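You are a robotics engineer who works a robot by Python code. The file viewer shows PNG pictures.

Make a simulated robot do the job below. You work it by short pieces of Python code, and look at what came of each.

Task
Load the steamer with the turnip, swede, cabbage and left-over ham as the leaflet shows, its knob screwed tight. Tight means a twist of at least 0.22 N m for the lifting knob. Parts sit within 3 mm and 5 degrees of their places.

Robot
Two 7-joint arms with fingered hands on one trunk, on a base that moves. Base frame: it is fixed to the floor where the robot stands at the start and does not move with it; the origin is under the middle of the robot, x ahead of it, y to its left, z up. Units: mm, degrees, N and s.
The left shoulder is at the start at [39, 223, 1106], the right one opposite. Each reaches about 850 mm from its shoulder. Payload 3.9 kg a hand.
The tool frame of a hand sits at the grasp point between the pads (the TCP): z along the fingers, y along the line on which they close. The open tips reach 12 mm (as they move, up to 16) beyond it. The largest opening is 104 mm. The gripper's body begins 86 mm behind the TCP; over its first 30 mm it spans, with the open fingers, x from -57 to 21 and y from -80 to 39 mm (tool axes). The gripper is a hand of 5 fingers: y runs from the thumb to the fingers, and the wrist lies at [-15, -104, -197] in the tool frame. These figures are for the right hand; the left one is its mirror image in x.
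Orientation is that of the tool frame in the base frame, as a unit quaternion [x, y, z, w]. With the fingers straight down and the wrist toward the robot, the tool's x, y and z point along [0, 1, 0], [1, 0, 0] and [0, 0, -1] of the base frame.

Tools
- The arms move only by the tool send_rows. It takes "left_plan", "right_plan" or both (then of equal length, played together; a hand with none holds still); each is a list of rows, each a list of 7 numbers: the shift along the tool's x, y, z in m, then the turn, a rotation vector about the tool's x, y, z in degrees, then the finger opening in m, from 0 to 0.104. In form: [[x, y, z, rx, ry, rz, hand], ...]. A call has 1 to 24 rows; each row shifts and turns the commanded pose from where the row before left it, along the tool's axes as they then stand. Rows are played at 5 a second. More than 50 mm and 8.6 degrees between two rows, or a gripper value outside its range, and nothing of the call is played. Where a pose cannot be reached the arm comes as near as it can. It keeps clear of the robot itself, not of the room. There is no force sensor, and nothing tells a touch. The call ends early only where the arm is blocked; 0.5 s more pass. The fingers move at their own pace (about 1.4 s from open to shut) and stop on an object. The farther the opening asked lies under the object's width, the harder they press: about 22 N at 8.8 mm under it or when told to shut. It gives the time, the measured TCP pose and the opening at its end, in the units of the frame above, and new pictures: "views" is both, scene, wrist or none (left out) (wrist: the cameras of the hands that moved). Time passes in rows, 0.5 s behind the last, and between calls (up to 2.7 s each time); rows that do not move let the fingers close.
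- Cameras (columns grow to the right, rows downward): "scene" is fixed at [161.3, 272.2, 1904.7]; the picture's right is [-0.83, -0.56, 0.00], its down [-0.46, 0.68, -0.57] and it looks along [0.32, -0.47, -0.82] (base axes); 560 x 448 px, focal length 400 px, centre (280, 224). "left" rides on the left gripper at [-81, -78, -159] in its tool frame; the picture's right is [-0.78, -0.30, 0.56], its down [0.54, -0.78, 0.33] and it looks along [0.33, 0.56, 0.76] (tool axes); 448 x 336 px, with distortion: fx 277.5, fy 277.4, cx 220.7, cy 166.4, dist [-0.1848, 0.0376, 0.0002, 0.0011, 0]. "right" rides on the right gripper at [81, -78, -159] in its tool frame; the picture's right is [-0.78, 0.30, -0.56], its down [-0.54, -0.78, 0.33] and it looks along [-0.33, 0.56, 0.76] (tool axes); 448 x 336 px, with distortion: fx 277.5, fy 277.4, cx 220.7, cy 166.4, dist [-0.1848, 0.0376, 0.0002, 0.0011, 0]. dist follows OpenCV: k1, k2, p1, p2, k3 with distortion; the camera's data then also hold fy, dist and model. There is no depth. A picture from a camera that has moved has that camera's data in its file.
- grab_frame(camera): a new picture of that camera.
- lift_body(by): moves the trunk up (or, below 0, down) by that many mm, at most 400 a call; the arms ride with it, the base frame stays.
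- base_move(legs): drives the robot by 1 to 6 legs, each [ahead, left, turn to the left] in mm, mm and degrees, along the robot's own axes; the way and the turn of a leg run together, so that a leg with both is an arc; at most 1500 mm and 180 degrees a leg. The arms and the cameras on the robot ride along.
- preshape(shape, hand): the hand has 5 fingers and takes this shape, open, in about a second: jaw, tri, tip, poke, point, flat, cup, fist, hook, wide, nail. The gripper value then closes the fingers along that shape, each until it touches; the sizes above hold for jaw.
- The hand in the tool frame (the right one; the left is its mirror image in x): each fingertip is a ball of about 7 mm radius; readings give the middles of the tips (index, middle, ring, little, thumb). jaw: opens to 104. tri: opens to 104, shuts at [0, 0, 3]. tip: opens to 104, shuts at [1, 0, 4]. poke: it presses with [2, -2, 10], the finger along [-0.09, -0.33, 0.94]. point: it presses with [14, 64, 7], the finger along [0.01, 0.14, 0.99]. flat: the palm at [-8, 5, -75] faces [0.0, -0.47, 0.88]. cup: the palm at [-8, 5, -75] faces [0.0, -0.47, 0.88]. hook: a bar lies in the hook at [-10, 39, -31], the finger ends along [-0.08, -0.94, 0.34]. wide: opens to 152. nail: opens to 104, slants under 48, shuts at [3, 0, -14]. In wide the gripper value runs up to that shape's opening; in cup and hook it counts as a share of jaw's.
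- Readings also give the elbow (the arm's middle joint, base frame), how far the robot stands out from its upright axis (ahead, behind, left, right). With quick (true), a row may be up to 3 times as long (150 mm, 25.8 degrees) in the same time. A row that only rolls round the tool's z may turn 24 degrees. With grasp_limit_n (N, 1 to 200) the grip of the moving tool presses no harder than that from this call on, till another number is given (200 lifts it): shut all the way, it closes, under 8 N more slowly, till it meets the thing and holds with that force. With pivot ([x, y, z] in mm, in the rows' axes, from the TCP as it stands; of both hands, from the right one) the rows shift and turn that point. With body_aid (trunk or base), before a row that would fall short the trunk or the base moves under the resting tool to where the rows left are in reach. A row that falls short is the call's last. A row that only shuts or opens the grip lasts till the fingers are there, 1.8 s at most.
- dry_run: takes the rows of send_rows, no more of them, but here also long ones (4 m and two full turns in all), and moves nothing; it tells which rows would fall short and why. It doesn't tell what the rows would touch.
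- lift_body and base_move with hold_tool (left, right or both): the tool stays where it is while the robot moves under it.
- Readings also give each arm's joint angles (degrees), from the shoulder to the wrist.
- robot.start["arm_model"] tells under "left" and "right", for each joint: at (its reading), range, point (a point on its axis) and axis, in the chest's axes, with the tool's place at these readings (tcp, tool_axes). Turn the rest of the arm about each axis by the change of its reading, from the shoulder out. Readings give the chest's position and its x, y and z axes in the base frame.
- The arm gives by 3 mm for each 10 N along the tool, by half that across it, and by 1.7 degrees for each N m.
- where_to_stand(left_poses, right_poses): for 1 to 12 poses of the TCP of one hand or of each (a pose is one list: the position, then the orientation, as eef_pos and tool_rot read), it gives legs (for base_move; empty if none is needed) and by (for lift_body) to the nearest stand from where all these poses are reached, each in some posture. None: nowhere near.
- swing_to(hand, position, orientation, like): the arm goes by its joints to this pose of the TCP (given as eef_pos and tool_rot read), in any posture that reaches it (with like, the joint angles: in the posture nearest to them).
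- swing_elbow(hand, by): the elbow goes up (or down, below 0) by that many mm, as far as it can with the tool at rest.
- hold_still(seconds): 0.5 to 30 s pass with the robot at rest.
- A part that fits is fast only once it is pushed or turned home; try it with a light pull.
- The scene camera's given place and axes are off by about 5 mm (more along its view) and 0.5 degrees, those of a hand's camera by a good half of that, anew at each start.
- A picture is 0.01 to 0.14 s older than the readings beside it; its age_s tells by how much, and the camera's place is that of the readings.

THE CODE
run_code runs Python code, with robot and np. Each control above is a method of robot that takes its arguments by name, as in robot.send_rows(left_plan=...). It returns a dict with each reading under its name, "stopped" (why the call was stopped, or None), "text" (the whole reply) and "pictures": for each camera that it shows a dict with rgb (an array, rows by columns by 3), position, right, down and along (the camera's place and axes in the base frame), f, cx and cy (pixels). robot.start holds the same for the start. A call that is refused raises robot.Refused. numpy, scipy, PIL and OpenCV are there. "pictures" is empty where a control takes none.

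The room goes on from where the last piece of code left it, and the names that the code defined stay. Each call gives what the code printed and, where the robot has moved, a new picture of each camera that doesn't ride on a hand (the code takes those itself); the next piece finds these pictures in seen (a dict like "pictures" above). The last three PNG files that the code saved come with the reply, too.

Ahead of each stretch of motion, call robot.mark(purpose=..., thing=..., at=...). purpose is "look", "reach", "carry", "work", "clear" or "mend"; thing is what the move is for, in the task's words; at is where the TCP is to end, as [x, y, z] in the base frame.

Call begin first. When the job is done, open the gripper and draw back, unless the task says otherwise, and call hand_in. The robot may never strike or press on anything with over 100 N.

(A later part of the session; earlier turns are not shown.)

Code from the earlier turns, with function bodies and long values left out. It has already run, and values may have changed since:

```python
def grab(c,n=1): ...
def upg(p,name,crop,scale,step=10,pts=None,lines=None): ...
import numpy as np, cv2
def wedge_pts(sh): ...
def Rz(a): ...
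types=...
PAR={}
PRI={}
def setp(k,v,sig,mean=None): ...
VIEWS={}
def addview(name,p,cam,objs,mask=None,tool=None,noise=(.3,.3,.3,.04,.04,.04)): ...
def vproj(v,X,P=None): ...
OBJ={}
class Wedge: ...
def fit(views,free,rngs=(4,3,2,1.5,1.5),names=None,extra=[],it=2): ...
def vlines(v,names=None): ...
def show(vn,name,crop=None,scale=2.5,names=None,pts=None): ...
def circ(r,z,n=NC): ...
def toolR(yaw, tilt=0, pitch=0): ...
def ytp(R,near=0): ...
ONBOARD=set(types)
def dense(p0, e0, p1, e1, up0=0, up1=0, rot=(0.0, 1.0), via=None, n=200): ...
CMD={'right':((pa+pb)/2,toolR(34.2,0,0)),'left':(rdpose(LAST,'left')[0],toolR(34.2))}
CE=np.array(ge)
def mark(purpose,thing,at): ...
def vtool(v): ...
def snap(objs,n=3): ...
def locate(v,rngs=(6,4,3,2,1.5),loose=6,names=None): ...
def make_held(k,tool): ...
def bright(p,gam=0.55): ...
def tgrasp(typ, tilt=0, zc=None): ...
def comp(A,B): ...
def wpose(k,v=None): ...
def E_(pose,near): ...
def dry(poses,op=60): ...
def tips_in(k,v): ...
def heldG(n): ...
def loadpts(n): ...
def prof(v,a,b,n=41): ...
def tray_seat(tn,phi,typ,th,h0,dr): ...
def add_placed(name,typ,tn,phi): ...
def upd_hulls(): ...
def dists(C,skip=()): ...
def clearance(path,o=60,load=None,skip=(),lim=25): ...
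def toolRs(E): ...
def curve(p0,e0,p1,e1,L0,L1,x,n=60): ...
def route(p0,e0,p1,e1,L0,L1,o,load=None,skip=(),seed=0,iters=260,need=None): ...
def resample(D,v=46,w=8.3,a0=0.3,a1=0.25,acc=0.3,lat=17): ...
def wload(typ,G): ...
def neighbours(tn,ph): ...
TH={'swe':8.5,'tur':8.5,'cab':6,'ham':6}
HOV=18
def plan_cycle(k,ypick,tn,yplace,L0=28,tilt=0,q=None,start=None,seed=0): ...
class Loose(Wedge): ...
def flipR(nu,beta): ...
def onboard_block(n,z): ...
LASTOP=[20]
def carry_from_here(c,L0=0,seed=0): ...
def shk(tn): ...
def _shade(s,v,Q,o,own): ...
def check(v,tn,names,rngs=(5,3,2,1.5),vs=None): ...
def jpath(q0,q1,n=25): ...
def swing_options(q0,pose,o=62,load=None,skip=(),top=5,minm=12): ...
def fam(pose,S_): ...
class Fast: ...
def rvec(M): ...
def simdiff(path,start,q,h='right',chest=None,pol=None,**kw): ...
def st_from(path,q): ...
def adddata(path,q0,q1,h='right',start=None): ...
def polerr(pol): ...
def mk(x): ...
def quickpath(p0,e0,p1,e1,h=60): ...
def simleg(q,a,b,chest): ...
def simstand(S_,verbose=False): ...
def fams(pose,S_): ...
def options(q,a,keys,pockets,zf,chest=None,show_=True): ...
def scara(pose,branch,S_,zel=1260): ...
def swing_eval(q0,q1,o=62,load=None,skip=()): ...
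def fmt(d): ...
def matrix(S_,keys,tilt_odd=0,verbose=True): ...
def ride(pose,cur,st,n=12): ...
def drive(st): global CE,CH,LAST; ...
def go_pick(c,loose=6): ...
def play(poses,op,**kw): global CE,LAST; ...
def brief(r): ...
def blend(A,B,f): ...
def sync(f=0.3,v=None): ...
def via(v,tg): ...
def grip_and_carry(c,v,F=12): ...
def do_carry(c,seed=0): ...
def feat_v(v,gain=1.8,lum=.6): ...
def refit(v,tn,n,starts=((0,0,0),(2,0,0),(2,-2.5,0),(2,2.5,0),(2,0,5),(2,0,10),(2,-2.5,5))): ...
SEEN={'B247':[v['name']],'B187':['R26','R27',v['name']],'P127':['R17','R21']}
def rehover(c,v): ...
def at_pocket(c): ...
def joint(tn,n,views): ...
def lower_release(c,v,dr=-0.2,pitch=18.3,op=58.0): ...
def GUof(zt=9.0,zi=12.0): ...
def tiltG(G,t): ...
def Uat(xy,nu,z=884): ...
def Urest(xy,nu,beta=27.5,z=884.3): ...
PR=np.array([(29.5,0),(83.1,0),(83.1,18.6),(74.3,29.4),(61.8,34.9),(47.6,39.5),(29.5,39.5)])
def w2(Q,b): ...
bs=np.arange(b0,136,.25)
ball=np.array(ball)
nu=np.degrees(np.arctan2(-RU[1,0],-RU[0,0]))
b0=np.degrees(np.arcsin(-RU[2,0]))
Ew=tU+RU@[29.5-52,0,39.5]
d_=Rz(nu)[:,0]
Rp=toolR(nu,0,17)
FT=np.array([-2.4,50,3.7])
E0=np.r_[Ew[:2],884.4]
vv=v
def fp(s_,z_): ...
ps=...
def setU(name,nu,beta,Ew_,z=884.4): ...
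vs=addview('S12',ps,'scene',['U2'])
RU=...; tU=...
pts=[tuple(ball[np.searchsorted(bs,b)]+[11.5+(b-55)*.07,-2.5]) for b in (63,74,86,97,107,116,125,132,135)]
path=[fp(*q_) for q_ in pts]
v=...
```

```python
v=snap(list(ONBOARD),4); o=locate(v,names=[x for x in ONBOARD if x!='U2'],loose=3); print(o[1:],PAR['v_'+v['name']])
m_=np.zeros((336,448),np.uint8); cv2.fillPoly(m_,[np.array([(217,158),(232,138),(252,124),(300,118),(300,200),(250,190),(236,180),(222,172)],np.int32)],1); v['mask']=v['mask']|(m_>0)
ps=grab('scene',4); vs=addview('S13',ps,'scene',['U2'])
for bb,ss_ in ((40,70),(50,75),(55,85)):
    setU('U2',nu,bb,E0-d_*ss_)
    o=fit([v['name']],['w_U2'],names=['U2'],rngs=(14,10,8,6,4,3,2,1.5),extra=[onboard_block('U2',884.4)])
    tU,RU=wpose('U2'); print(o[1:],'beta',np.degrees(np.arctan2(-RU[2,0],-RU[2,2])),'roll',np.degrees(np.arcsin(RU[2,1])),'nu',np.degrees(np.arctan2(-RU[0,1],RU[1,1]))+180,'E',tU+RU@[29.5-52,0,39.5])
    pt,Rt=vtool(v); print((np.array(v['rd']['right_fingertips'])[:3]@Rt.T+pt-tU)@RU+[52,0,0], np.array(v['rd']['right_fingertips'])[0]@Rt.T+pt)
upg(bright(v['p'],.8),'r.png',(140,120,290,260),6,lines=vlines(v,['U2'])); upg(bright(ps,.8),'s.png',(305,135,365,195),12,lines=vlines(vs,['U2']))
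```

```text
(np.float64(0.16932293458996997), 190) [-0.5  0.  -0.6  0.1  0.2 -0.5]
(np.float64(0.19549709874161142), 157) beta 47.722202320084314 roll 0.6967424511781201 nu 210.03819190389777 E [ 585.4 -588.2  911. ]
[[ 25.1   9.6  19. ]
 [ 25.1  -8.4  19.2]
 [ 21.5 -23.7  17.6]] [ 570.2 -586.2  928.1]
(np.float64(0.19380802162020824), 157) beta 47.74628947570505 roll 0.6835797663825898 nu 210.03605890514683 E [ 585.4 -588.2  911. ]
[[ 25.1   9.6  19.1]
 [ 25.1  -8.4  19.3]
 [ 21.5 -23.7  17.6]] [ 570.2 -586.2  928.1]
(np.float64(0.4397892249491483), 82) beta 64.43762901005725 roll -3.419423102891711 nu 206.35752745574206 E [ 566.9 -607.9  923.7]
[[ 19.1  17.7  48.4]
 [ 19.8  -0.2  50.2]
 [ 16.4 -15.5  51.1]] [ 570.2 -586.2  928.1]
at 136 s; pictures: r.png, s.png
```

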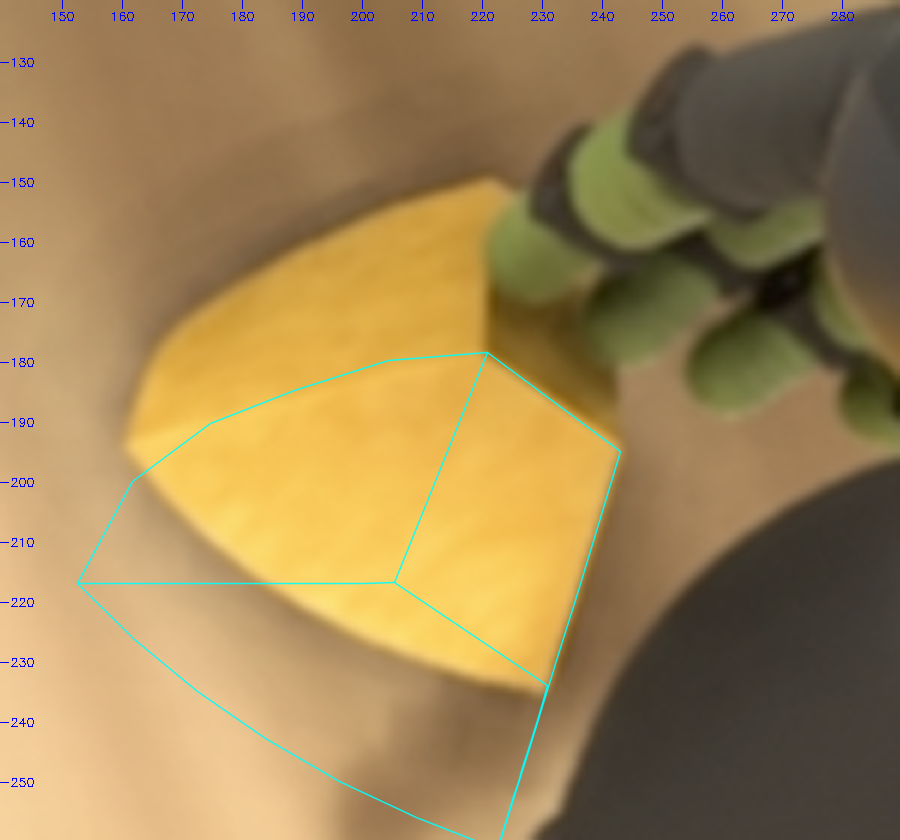

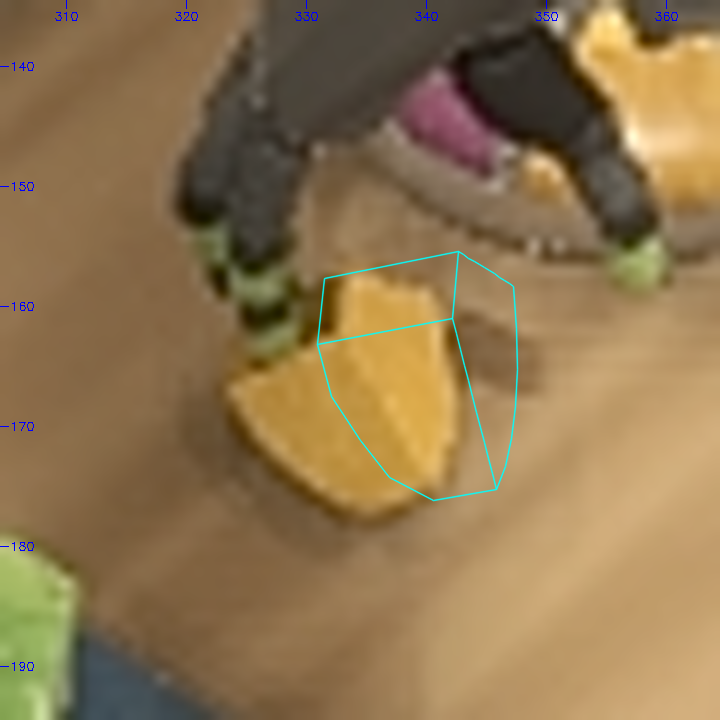

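```python
b1=47.7; nu=30.0; d_=Rz(nu)[:,0]; bs=np.arange(b1,138,.25); Q0=w2(PR,b1); off=np.array([0,-Q0[:,1].min()]); prev=Q0; ball=[]
for b in bs:
    Q=w2(PR,b); i=Q[:,1].argmin(); off=np.array([off[0]+prev[i,0]-Q[i,0],-Q[i,1]]); prev=Q
    pen=np.interp(b,[b1,58,72,115,125],[0,.6,2.0,2.0,1.0]); ball.append(w2([22.5+pen,19.1+7*np.radians(b-b1)],b)[0]+off)
ball=np.array(ball); pts=np.array([ball[np.searchsorted(bs,b)]-ball[0] for b in (53,61,70,80,91,102,113,123,132,137)]); print(pts.tolist())
p0,Rg=CMD['right']; path=[(p0-d_*s_+[0,0,z_],Rg) for s_,z_ in pts]; print(clearance(path,85,skip=['U2'],lim=20))
if dry(path):
    mark('mend','swede',path[-1][0]); r=play(path,85)
    v=snap(list(ONBOARD-{'U2'}),4); show(v['name'],'r.png',None,2.4)
```

```text
[[4.127745436613155, 2.320829706337207], [10.540536975416321, 6.017612472140399], [18.207237431505753, 8.959528538446037], [26.795408966233424, 11.739040561871292], [36.593119525533155, 13.853527730256673], [46.9819998901726, 17.47504700457064], [57.94934915944578, 19.29315672604504], [68.61070663818559, 19.984832283500026], [78.01245910065977, 18.671487392524924], [83.09869516868706, 17.286982762249266]]
{}
DRY: every row is in reach
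t 138.8 pos [ 463.4 -656.4  960.9] ytp [29.6  0.1 18.2] err [ 0.7  1.1 -1. ] op 85.1 q [  25  137 -121  109   37   28   55] elb z 1451.6
at 139 s; pictures: scene, r.png
```

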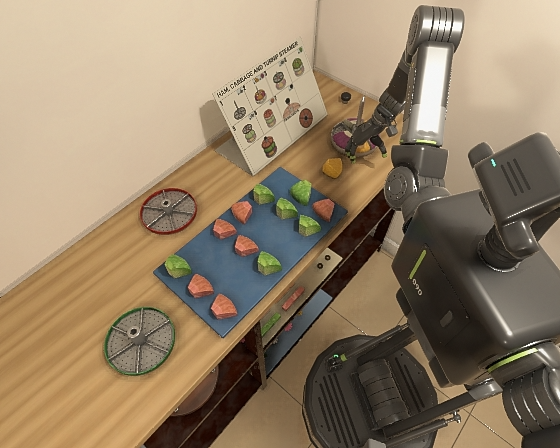

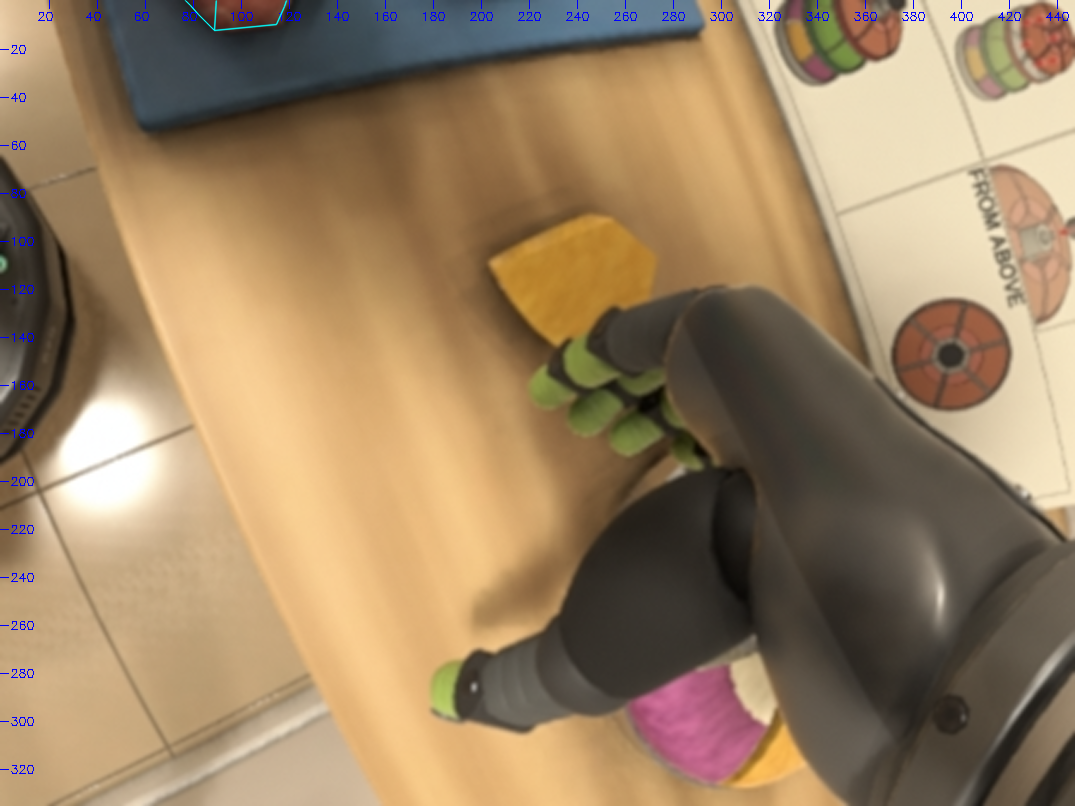

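```python
v=snap(['U2','B','P127','B187'],4)
v['mask']=v['mask']|(m_>0); ps=grab('scene',4); vs=addview('S14',ps,'scene',['U2'])
setU('U2',30,26,np.array([592,-584,895.]))
o=fit([v['name']],['w_U2'],names=['U2'],rngs=(12,10,8,6,4,3,2,1.5),extra=[onboard_block('U2',884.4)])
def Ustate():
    tU,RU=wpose('U2'); b=np.degrees(np.arctan2(-RU[2,0],-RU[2,2])); nu=(np.degrees(np.arctan2(-RU[0,1],RU[1,1]))+180)%180; E=tU+RU@[29.5-52,0,39.5]; print('beta %.1f roll %.1f nu %.1f'%(b,np.degrees(np.arcsin(RU[2,1])),nu),'E',E); return b,nu,E
print(o[1:]); Ustate()
o=fit([v['name'],'S14'],['w_U2'],names=['U2'],rngs=(3,2,1.5),extra=[onboard_block('U2',884.4)]); print(o[1:]); b0,nu,Ew=Ustate()
upg(bright(v['p'],.8),'r.png',(180,60,300,170),6,lines=vlines(v,['U2'])); upg(bright(ps,.8),'s.png',(305,135,365,195),12,lines=vlines(vs,['U2']))
```

```text
(np.float64(0.10581794074544452), 87)
beta 28.1 roll -0.7 nu 28.0 E [ 587.8 -589.2  896.5]
(np.float64(0.12846242273083375), 125)
beta 27.9 roll -0.7 nu 28.1 E [ 587.8 -589.1  896.2]
at 139 s; pictures: r.png, s.png
```

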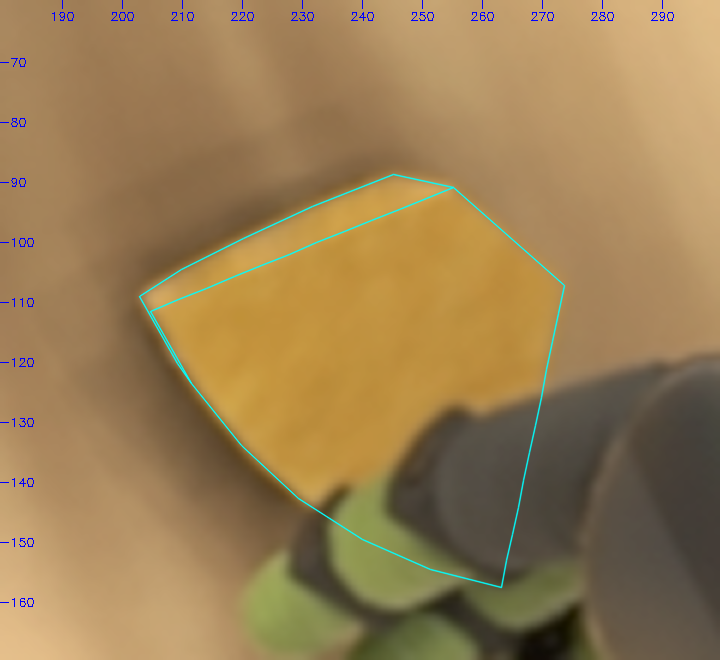

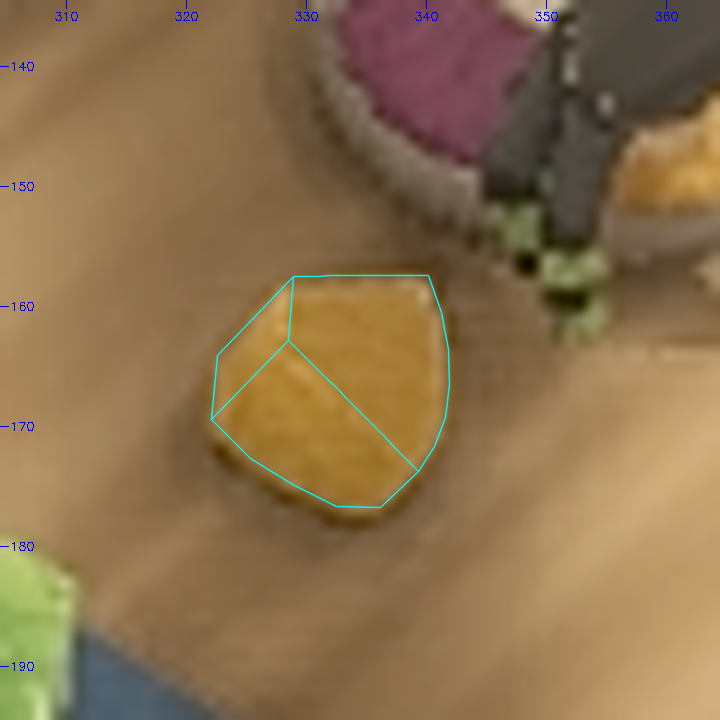

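```python
sync(.3,v); upd_hulls(); d_=Rz(nu)[:,0]; Rp=toolR(nu,0,17); E0=np.r_[Ew[:2],884.4-.8]
def fp(s_,z_): return (E0-d_*s_+[0,0,z_]-Rp@FT,Rp)
print('now',(E0-(CMD['right'][0]+CMD['right'][1]@FT))@d_)
pts=[(72,68),(30,69),(-3,61),(-16,42),(-17,22),(-15,10),(-11.5,6),(-7,5.6),(-3,5.6),(1.5,6.2),(5,10),(9,16),(14,22),(17,25)]
path=[fp(*q_) for q_ in pts]; path[0]=(path[0][0],blend(CMD['right'],path[0],.5)[1]); print(path[0][0]-CMD['right'][0],clearance(path[:5],85,lim=15))
if dry(path):
    mark('mend','swede',path[-1][0]); r=play(path,85)
    v=snap(list(ONBOARD),4); o=locate(v,names=[x for x in ONBOARD if x!='U2'],loose=2); print(o[1:],PAR['v_'+v['name']]); v['mask']=v['mask']|(m_>0)
    setU('U2',nu,55,E0-d_*23); o=fit([v['name']],['w_U2'],names=['U2'],rngs=(6,4,3,2,1.5),extra=[onboard_block('U2',884.4)]); print(o[1:]); Ustate(); tU,RU=wpose('U2')
    pt,Rt=vtool(v); print((np.array(v['rd']['right_fingertips'])[:3]@Rt.T+pt-tU)@RU+[52,0,0])
    upg(bright(v['p'],.8),'r.png',(140,130,290,270),6,lines=vlines(v,['U2']))
```

```text
now 96.03253302168136
[19.2 14.3  8. ] {('hand', 'table'): (14.9, 4), ('hand', 'U2'): (10.7, 4)}
DRY: every row is in reach
t 142.1 pos [ 530.  -616.4  926.5] ytp [28.3 -0.1 17.1] err [-0.4  0.6 -0.3] op 85.0 q [  22  129 -111  106   43   21   60] elb z 1424.8
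(np.float64(0.11779129057483165), 154) [-2.2 -1.3  0.6  0.2  0.  -0.3]
(np.float64(0.18834094838015597), 132)
beta 55.2 roll -2.5 nu 28.4 E [ 566.2 -597.1  916.5]
[[ 32.9   8.9  48.3]
 [ 34.9  -8.9  47.7]
 [ 30.7 -24.5  48.6]]
at 142 s; pictures: scene, r.png
```

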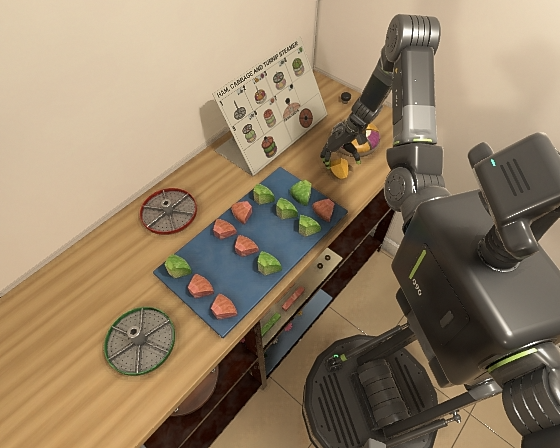

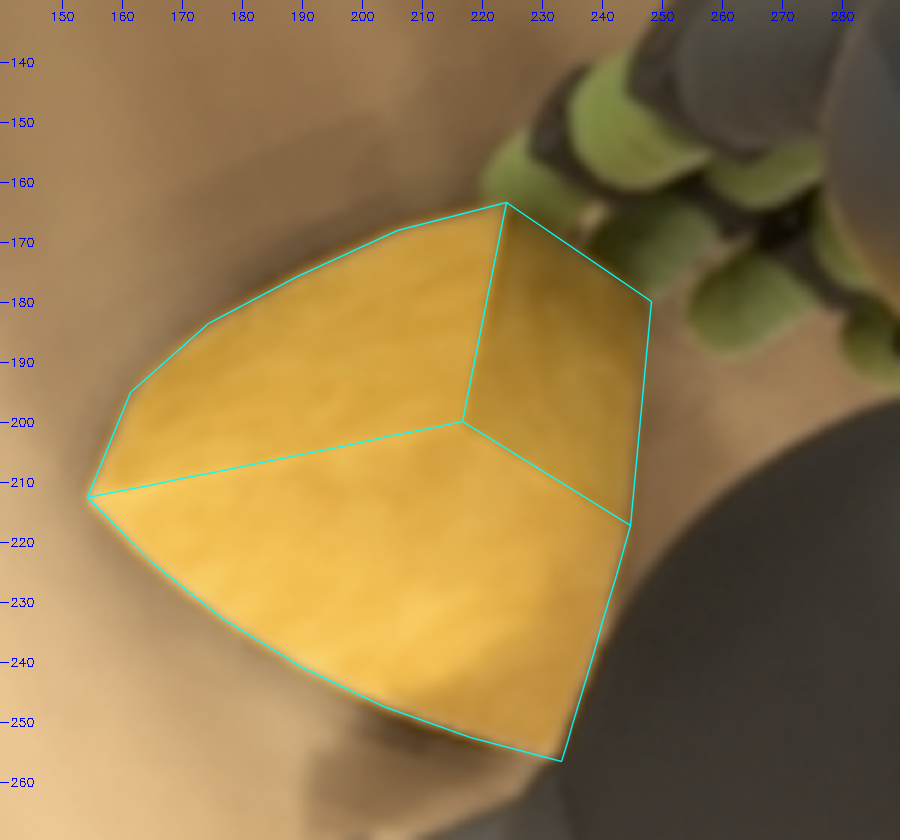

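```python
nom=np.array([(10.8,32.1),(18.5,38.8),(27,44.7),(36.4,50.9),(46.8,57.3),(58,61.4),(70.2,63.7),(79,63.7)])-[6.2,26.7]
pts=nom*[1.13,.95]; print(pts.tolist())
p0,Rg=CMD['right']; path=[(p0-d_*s_+[0,0,z_],Rg) for s_,z_ in pts]; print(clearance(path,85,skip=['U2'],lim=25))
if dry(path):
    mark('mend','swede',path[-1][0]); r=play(path,85)
    v=snap(list(ONBOARD-{'U2'}),4); show(v['name'],'r.png',None,2.4)
```

```text
[[5.198, 5.130000000000002], [13.899, 11.494999999999997], [23.503999999999998, 17.1], [34.126, 22.99], [45.877999999999986, 29.069999999999997], [58.53399999999999, 32.965], [72.32, 35.15], [82.264, 35.15]]
{('hand', 'table'): (23.0, 0)}
DRY: every row is in reach
t 144.3 pos [ 457.  -654.5  962.6] ytp [28.3 -0.1 17.1] err [-0.9  1.2  0.7] op 85.0 q [  26  138 -123  110   40   28   53] elb z 1454.4
at 144 s; pictures: scene, r.png
```

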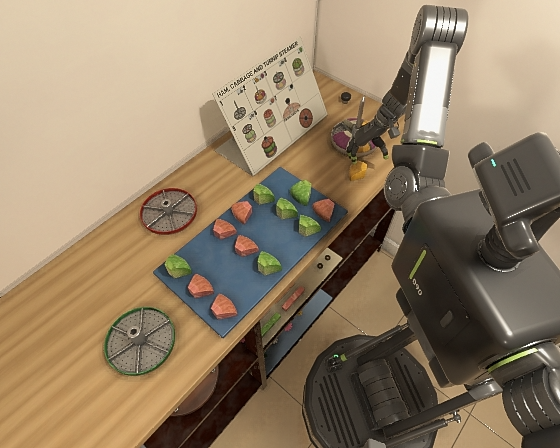

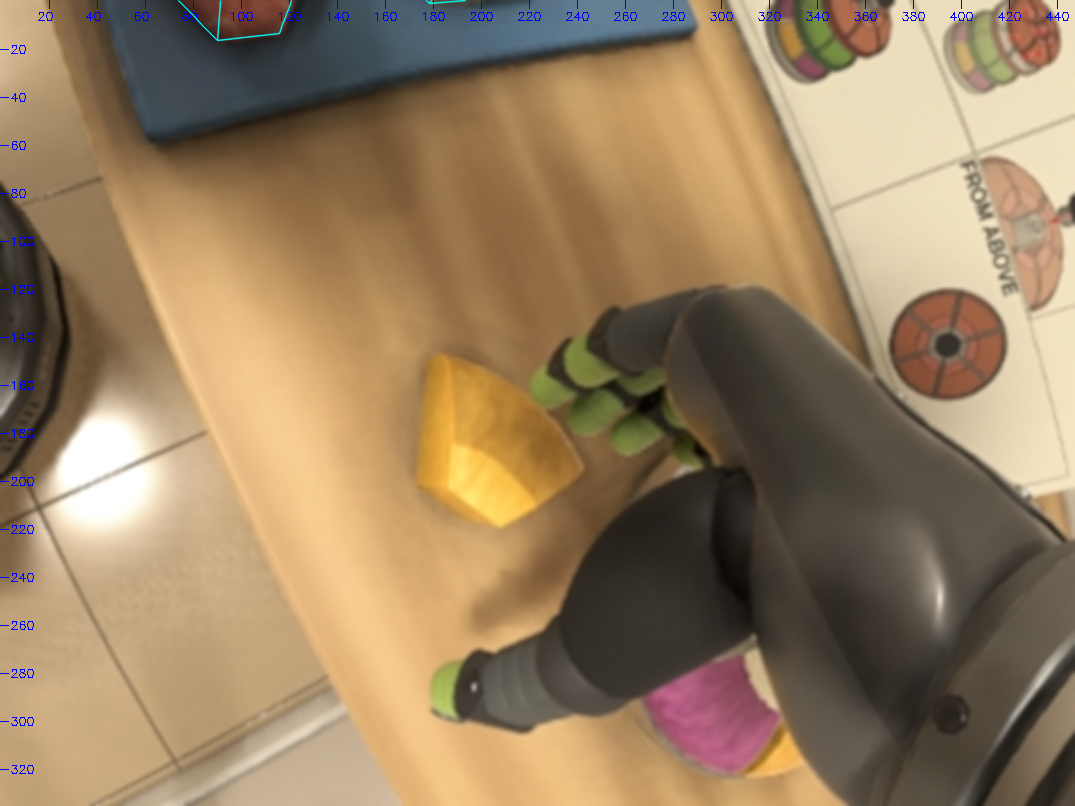

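```python
mark('reach','swede',[490,-640,900]); r=robot.preshape(shape='tip',hand='right'); LAST=r; print(r['right_fingertips'],r['right_opening'])
ONBOARD.discard('U2'); setp('zt',[884.4],[.3]); types['U3']='swe'; OBJ['U3']=Wedge('U3','swe','zt')
h_=E0-d_*125; setp('w_U3',[h_[0],h_[1],nu],[20,20,15]); v=snap(['U3'],4); ps=grab('scene',4); vs=addview('S15',ps,'scene',['U3'])
print(fit([v['name']],['w_U3'],names=['U3'],rngs=(14,10,8,6,4,3,2,1.5))[1:],PAR['w_U3'])
print(fit([v['name'],'S15'],['w_U3'],names=['U3'],rngs=(3,2,1.5))[1:],PAR['w_U3'])
upg(bright(v['p'],.8),'r.png',(150,120,280,240),6,lines=vlines(v,['U3'])); upg(bright(ps,.8),'s.png',(330,140,390,200),12,lines=vlines(vs,['U3']))
```

```text
[[1.2, 58.2, 2.3], [-8.5, -3.5, -45.0], [-25.3, -6.9, -50.4], [-35.9, -9.4, -56.3], [-0.8, -59.4, 2.0]] 98.0
(np.float64(0.3665787855425048), 161) [ 479.3 -643.6   23. ]
(np.float64(0.35204699296391095), 205) [ 479.2 -643.6   23. ]
at 145 s; pictures: scene, r.png, s.png
```

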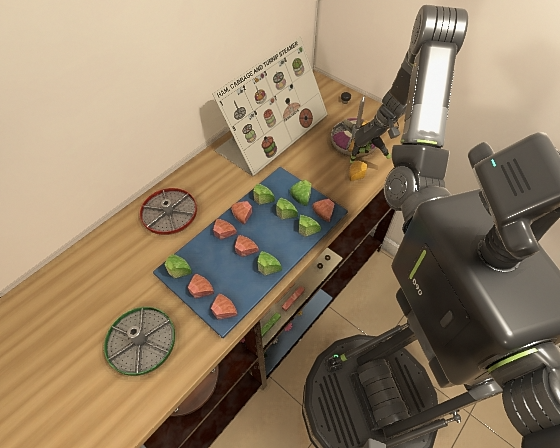

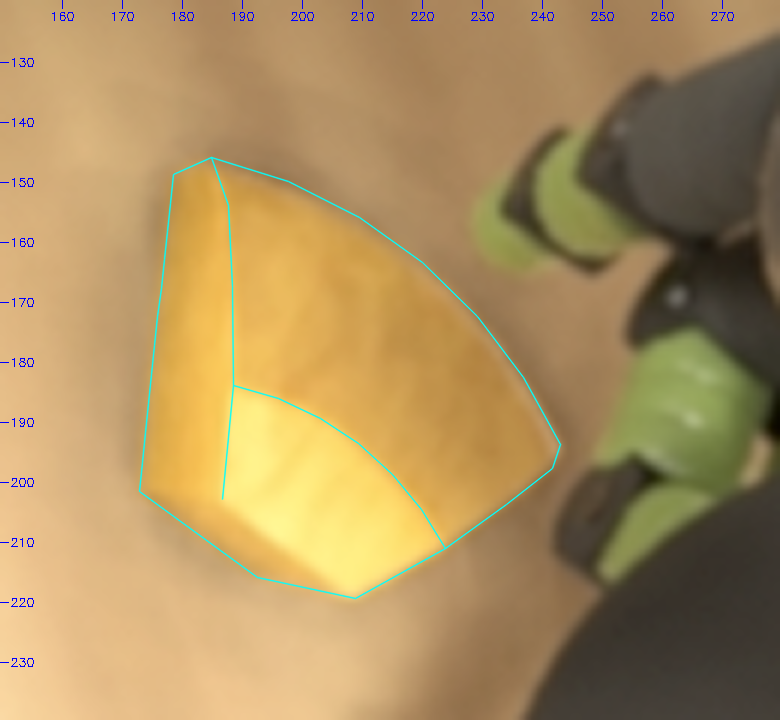

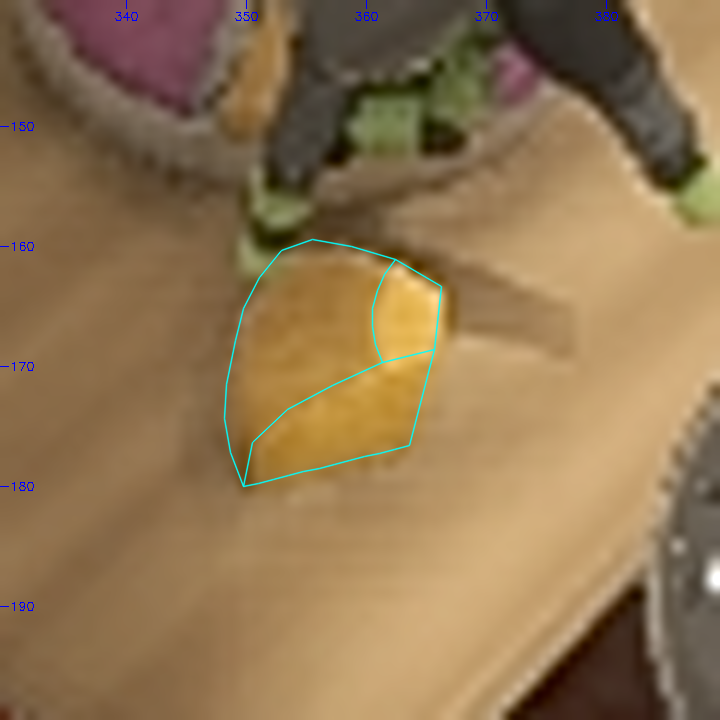

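```python
PRI['zt']=(np.array([884.4]),np.array([4.])); print(fit([v['name']],['w_U3','zt'],names=['U3'],rngs=(3,2,1.5))[1:],PAR['w_U3'],PAR['zt'])
ONBOARD.add('U3'); upd_hulls(); sync(.3,v); G=tgrasp('swe'); gp=comp(wpose('U3'),G); ge=E_(gp,23); print(gp[0],ge)
A=resample(dense(CMD['right'][0],CE,gp[0]+[0,0,34],ge),v=20); ops=np.interp(np.arange(len(A)),[0,len(A)-2],[90,62]); print(len(A),[clearance([a],o,lim=15) for a,o in zip(A,ops)])
if dry(A+[gp]):
    mark('reach','swede',gp[0]); play(A,ops); LASTOP[0]=62
    v=snap(['U3','n6','m6'],4); w0=PAR['w_U3'].copy(); print(fit([v['name']],['w_U3','zt'],names=['U3'],rngs=(4,3,2,1.5))[1:],PAR['w_U3']-w0,PAR['zt'])
    upg(bright(v['p'],.8),'r.png',(130,140,280,290),6,lines=vlines(v,['U3']))
```

```text
(np.float64(0.27501117246070994), 159) [ 480.5 -644.6   23.9] [880.7]
[ 484.8 -642.7  897.3] [23.9 -0.   1.2]
5 [{}, {}, {}, {('hand', 'U3'): (7.7, 0)}, {('hand', 'U3'): (4.1, 0)}]
DRY: every row is in reach
t 146.7 pos [ 486.  -642.4  931.8] ytp [23.8  0.1  1.3] err [1.2 0.3 0.5] op 56.1 q [  50  143 -131  108   42   24   44] elb z 1407.0
(np.float64(0.2891918348655971), 150) [-3.  -0.6  0.2] [881.9]
at 147 s; pictures: scene, r.png
```

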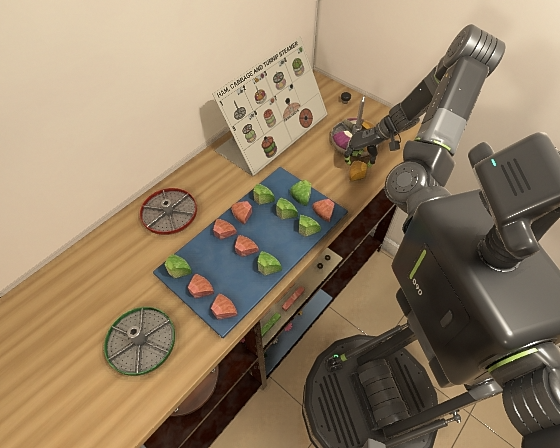

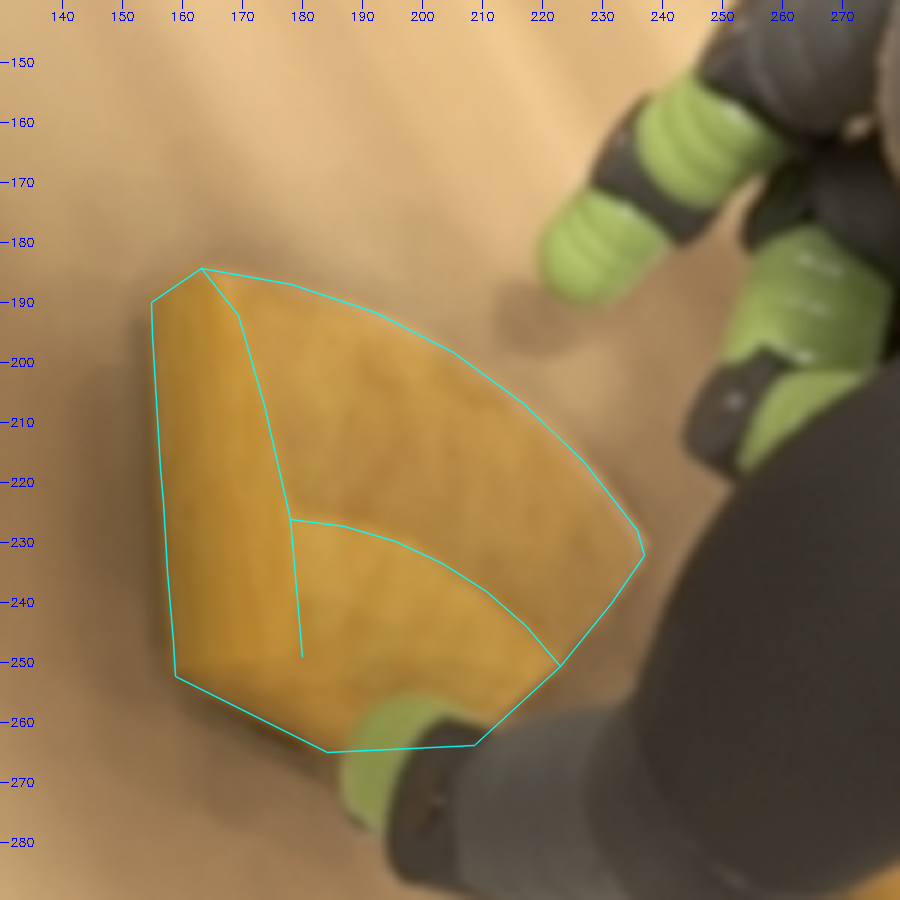

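```python
PAR['zt']=np.array([882.2]); sync(.3,v); gp=via(v,comp(wpose('U3'),G)); p0=CMD['right']; d=gp[0]-p0[0]; print(d)
down=[(p0[0]+d*[fx,fx,fz],blend(p0,gp,fx)[1]) for fx,fz in ((.7,0),(1,.08),(1,.35),(1,.7),(1,.92),(1,1))]
mark('reach','swede',gp[0]); r=play(down+[gp,gp],[64]*(len(down)+1)+[0],grasp_limit_n=12)
v=snap(['U3'],4); w0=PAR['w_U3'].copy(); PRI['w_U3']=(w0,np.array([3,3,3.])); print(fit([v['name']],['w_U3'],names=['U3'],rngs=(4,3,2,1.5))[1:],PAR['w_U3']-w0,tips_in('U3',v))
upg(bright(v['p'],.8),'r.png',(130,140,280,290),6,lines=vlines(v,['U3']))
```

```text
[ -1.9  -0.2 -32.3]
t 149.9 pos [ 481.5 -644.7  897.9] ytp [24.2 -0.   1.2] err [-1.4 -1.8 -1.2] op 48.3 q [  57  141 -135  105   42   23   41] elb z 1377.3
(np.float64(0.37900168046662197), 149) [ 0.   1.6 -0.1] [[87.1  0.3 11.6]
 [24.8 -0.7 14.3]]
at 150 s; pictures: scene, r.png
```

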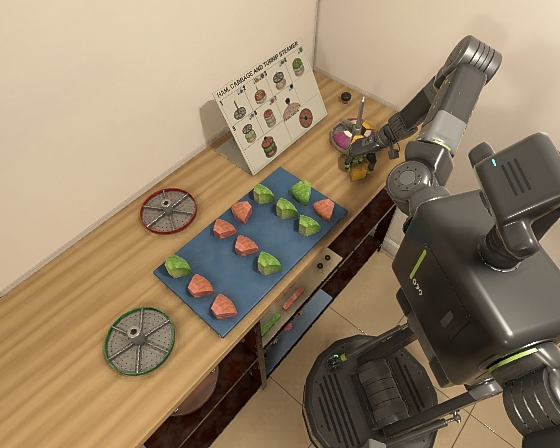

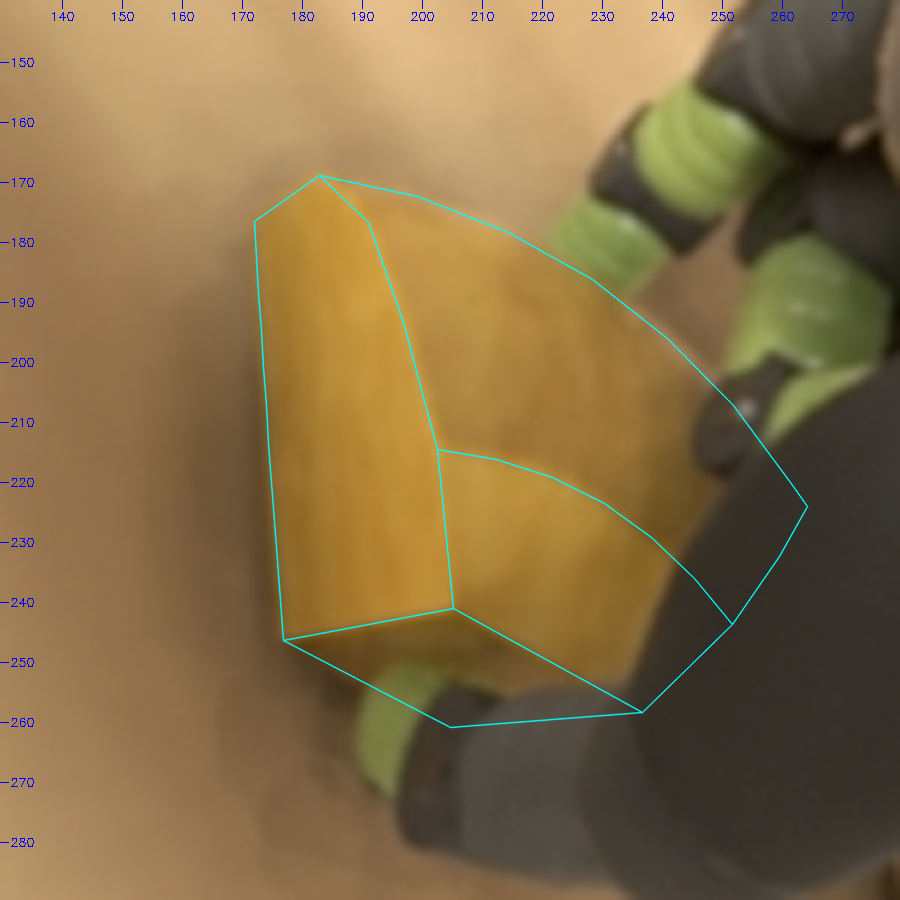

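```python
Hn=make_held('U3',vtool(v)); PRI['w_'+Hn]=(np.zeros(6),np.array([.6,.8,.5,3,2,1.5])); ONBOARD.discard('U3'); sync(.3,v)
ws,ph=tray_seat('B',7,'swe',TH['swe'],HOV,2.0); c=dict(k='U3',typ='swe',Hn=Hn,tn='B',ph=ph,yplace=7,end=comp(ws,heldG(Hn)))
Bp=carry_from_here(c,L0=40)
for p_,R_ in Bp: print(p_.round(),ytp(R_,0).round())
print(clearance(Bp,54,loadpts(Hn),lim=20))
```

```text
carry 11 {('hand', 'stem'): (13.0, 66)}
 rows 11 err 0.0 margin 4 (J2,row 1) end 30 maxdq 13 q [  -6.  103. -117.   55.   62.   55.   90.] elbow [ 494. -549. 1307.] arm {'stem': (31, 10)} {}
[ 483. -643.  916.] [24. -0.  1.]
[ 483. -643.  938.] [24. -0.  1.]
[ 487. -649.  953.] [24. -0.  1.]
[ 506. -667.  967.] [22. -0.  3.]
[ 541. -691.  977.] [19. -0.  7.]
[ 581. -713.  984.] [14. -0. 11.]
[ 611. -736.  985.] [10. -0. 15.]
[ 626. -759.  979.] [ 8. -0. 18.]
[ 630. -772.  967.] [ 7. -0. 18.]
[ 631. -773.  951.] [ 7. -0. 18.]
[ 631. -773.  938.] [ 7. -0. 18.]
{('hand', 'stem'): (13.1, 7), ('hand', 'hub'): (7.4, 10), ('load', 'tier'): (6.4, 10), ('load', 'table'): (15.3, 0), ('load', 'B307'): (11.4, 10), ('load', 'B67'): (11.8, 10)}
at 150 s; pictures: none, as the robot has not moved
```

```python
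v=do_carry(c)
```

```text
carry 11 {('hand', 'stem'): (13.0, 68)}
 rows 11 err 0.0 margin 4 (J2,row 2) end 30 maxdq 15 q [  -6.  103. -117.   55.   62.   55.   90.] elbow [ 494. -549. 1307.] arm {'stem': (31, 10)} {}
DRY: every row is in reach
t 152.6 pos [ 631.8 -773.   936.2] ytp [ 6.9 -0.1 18.3] err [ 1.2 -0.4 -1.8] op 48.0 q [  12  106 -124   56   49   50   94] elb z 1322.0
R56 tray fit 0.29 504 view corr [-1.   0.1 -0.2  0.2 -0.4  0.3] held [ 0.1 -0.1  0.   1.3  0.6  1. ] 0.22 150
('heel', array([ 1.3,  3.5, 15.5]), 'mid', array([ 2.6,  3.1, 23.9]), 'yaw,tip,roll', array([ 1. , 17.5,  2.1])) [[87.2, -0.5, 11.9], [24.8, -0.4, 13.9]]
at 153 s; pictures: scene, r.png
```

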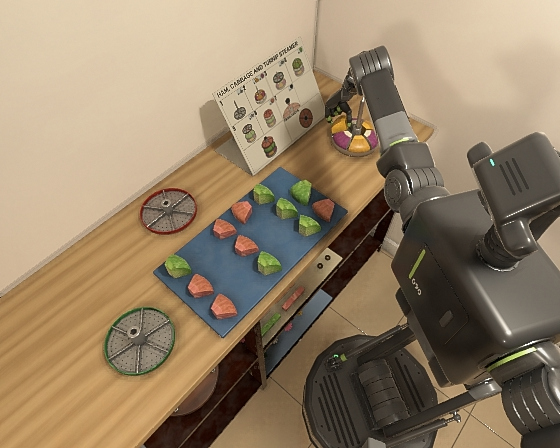

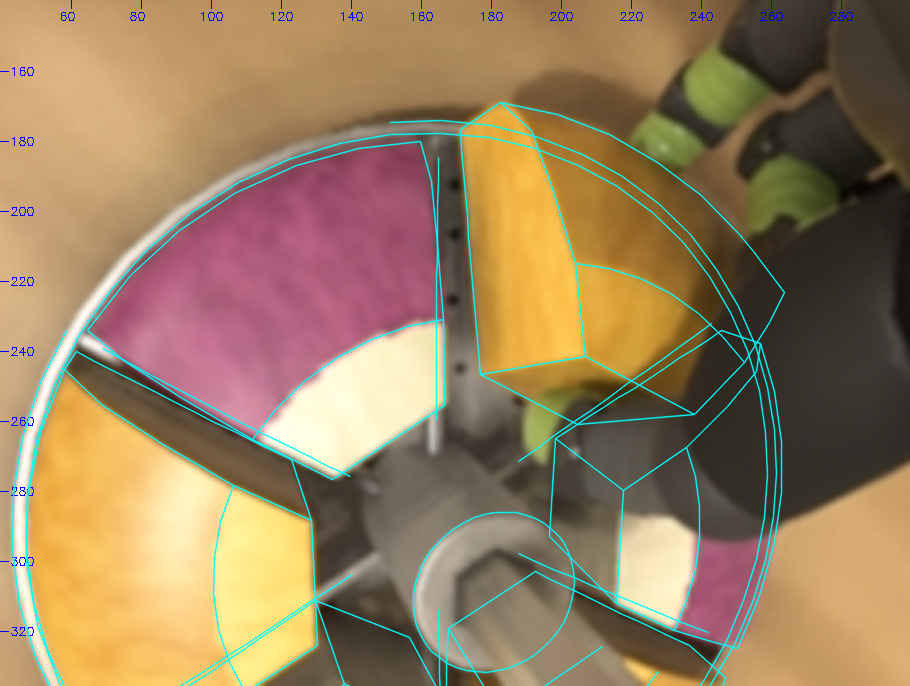

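```python
v=lower_release(c,v)
for n in ('B67','B307','P127'): joint('B',n,SEEN[n])
```

```text
th 17.7 h0 7.9 move [-1.1 -2.8 -7.4]
t 154.3 pos [ 630.1 -775.6  929.9] ytp [ 6.5  2.  18.6] err [ 0.4 -0.2 -0.2] op 58.1 q [  12  106 -123   58   49   47   93] elb z 1322.2
t 155.6 pos [ 631.2 -776.3  961.2] ytp [ 6.5  2.  18.6] err [ 0.5 -1.   1.1] op 59.1 q [   9  110 -120   59   46   49   95] elb z 1340.8
tray fit 0.27 563 [-2.2  1.6  0.2  0.  -0.   0.3]
128 ('mid', array([ 0.3, -1.6,  0.8]), 'yaw,tip,roll', array([-1.7,  1.3, -0.6]))
127 ('mid', array([ 0.3, -1.6,  0.8]), 'yaw,tip,roll', array([-1.7,  1.2, -0.6]))
  B7 mid [ 0.4 -1.6  0.7] yaw,tip,roll [-1.6  1.2 -0.6] 0.19 146
  B67 mid [1.2 1.4 0.7] yaw,tip,roll [0.9 1.5 0.4] 0.19 270
  B307 mid [ 1.7 -1.   0.6] yaw,tip,roll [-2.4 -0.1  1. ] 0.27 215
  P127 mid [ 0.8 -0.5  0.3] yaw,tip,roll [ 1.1  0.8 -0.9] 0.23 573
at 156 s; pictures: scene, r.png
```

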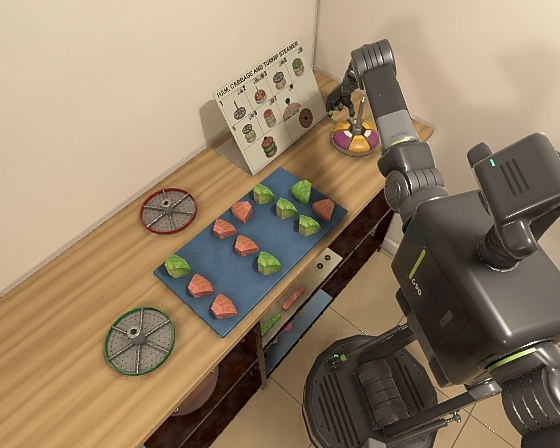

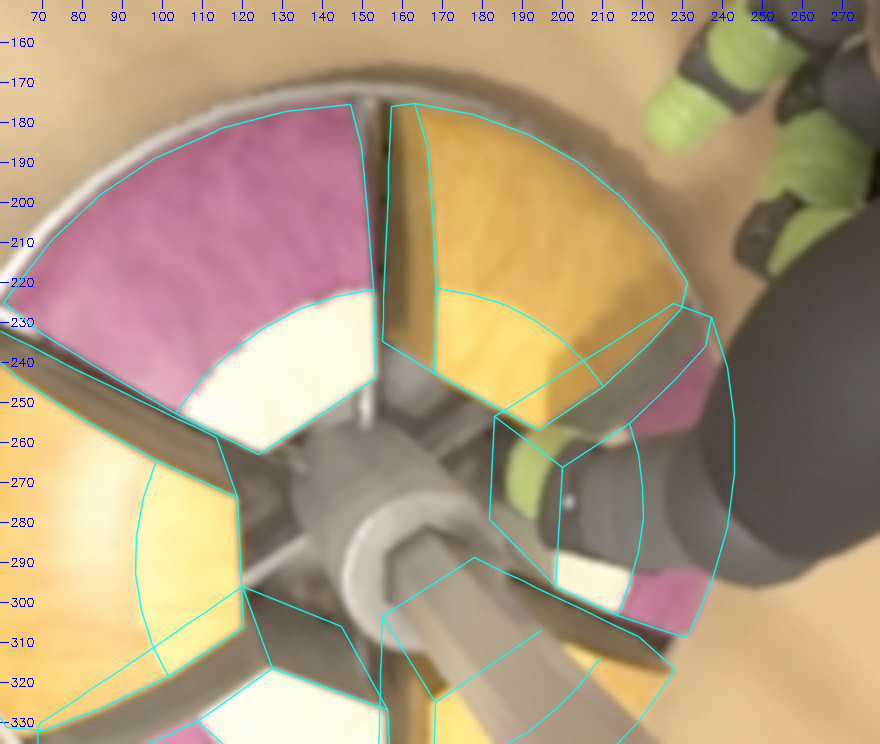

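```python
print([(n,w['cam'],np.round(w['pos']).tolist()) for n,w in VIEWS.items()])
v=VIEWS[SEEN['B7'][0]]; T=PAR['t_B']
def hexl(c,r,z,a0): a=np.radians(a0+60*np.arange(7)); return np.stack([c[0]+r*np.cos(a),c[1]+r*np.sin(a),z+0*a],1)
L=[vproj(v,hexl(T,7.5,T[3]+53.6,T[2])),vproj(v,circ(15.3,T[3]+53.6,48)+[T[0],T[1],0])]
upg(bright(v['p'],.8),'r.png',(130,255,220,336),11,lines=L); upg(bright(v['p'],.8),'r2.png',(130,255,220,336),11)
ps=grab('scene',8); upg(ps,'s.png',(98,300,180,382),12)
```

```text
[('S0', 'scene', [161.0, 272.0, 1905.0]), ('L0', 'left', [286.0, -138.0, 1377.0]), ('R0', 'right', [263.0, -363.0, 1317.0]), ('L1', 'left', [286.0, -138.0, 1517.0]), ('R1', 'right', [263.0, -363.0, 1458.0]), ('L2', 'left', [440.0, -240.0, 1517.0]), ('R2', 'right', [550.0, -439.0, 1457.0]), ('S2', 'scene', [161.0, 272.0, 1905.0]), ('R3', 'right', [604.0, -300.0, 1098.0]), ('R4', 'right', [605.0, -304.0, 1039.0]), ('R5', 'right', [605.0, -304.0, 1040.0]), ('R6', 'right', [605.0, -304.0, 1040.0]), ('R7', 'right', [577.0, -484.0, 1123.0]), ('R8', 'right', [575.0, -505.0, 1101.0]), ('R9', 'right', [578.0, -480.0, 1090.0]), ('R10', 'right', [578.0, -480.0, 1089.0]), ('R11', 'right', [579.0, -482.0, 1121.0]), ('S7', 'scene', [161.0, 272.0, 1905.0]), ('R12', 'right', [474.0, -786.0, 1148.0]), ('R13', 'right', [479.0, -804.0, 1114.0]), ('R14', 'right', [480.0, -804.0, 1102.0]), ('R15', 'right', [480.0, -804.0, 1102.0]), ('R16', 'right', [511.0, -309.0, 1120.0]), ('R17', 'right', [600.0, -693.0, 1118.0]), ('S9', 'scene', [161.0, 272.0, 1905.0]), ('R18', 'right', [416.0, -322.0, 1106.0]), ('R19', 'right', [418.0, -327.0, 1075.0]), ('R20', 'right', [416.0, -325.0, 1127.0]), ('R21', 'right', [538.0, -865.0, 1112.0]), ('R22', 'right', [539.0, -870.0, 1104.0]), ('R23', 'right', [561.0, -636.0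, 1178.0]), ('R24', 'right', [431.0, -140.0, 1104.0]), ('R25', 'right', [429.0, -140.0, 1074.0]), ('R26', 'right', [624.0, -849.0, 1119.0]), ('R27', 'right', [625.0, -850.0, 1104.0]), ('R28', 'right', [626.0, -852.0, 1132.0]), ('R29', 'right', [525.0, -154.0, 1106.0]), ('S10', 'scene', [161.0, 272.0, 1905.0]), ('R30', 'right', [475.0, -157.0, 1106.0]), ('R31', 'right', [478.0, -158.0, 1074.0]), ('R32', 'right', [654.0, -763.0, 1114.0]), ('R33', 'right', [656.0, -765.0, 1135.0]), ('R34', 'right', [622.0, -169.0, 1107.0]), ('R35', 'right', [619.0, -169.0, 1075.0]), ('R36', 'right', [509.0, -711.0, 1113.0]), ('R37', 'right', [502.0, -714.0, 1134.0]), ('R38', 'right', [496.0, -330.0, 1090.0]), ('R39', 'right', [489.0, -318.0, 1049.0]), ('R40', 'right', [489.0, -317.0, 1049.0]), ('R41', 'right', [461.0, -622.0, 1040.0]), ('R42', 'right', [524.0, -529.0, 1137.0]), ('R43', 'right', [524.0, -529.0, 1137.0]), ('R44', 'right', [464.0, -575.0, 1140.0]), ('R45', 'right', [463.0, -576.0, 1138.0]), ('S11', 'scene', [161.0, 272.0, 1905.0]), ('R46', 'right', [515.0, -535.0, 1103.0]), ('S12', 'scene', [161.0, 272.0, 1905.0]), ('R47', 'right', [471.0, -557.0, 1122.0]), ('R48', 'right', [471.0, -557.0, 1122.0]), ('S13', 'scene', [161.0, 272.0, 1905.0]), ('R49', 'right', [400.0, -598.0, 1137.0]), ('R50', 'right', [400.0, -598.0, 1137.0]), ('S14', 'scene', [161.0, 272.0, 1905.0]), ('R51', 'right', [465.0, -559.0, 1102.0]), ('R52', 'right', [392.0, -596.0, 1136.0]), ('R53', 'right', [392.0, -596.0, 1136.0]), ('S15', 'scene', [161.0, 272.0, 1905.0]), ('R54', 'right', [382.0, -599.0, 1092.0]), ('R55', 'right', [380.0, -599.0, 1059.0]), ('R56', 'right', [596.0, -695.0, 1112.0]), ('R57', 'right', [598.0, -692.0, 1133.0])]
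at 156 s; pictures: r.png, r2.png, s.png
```

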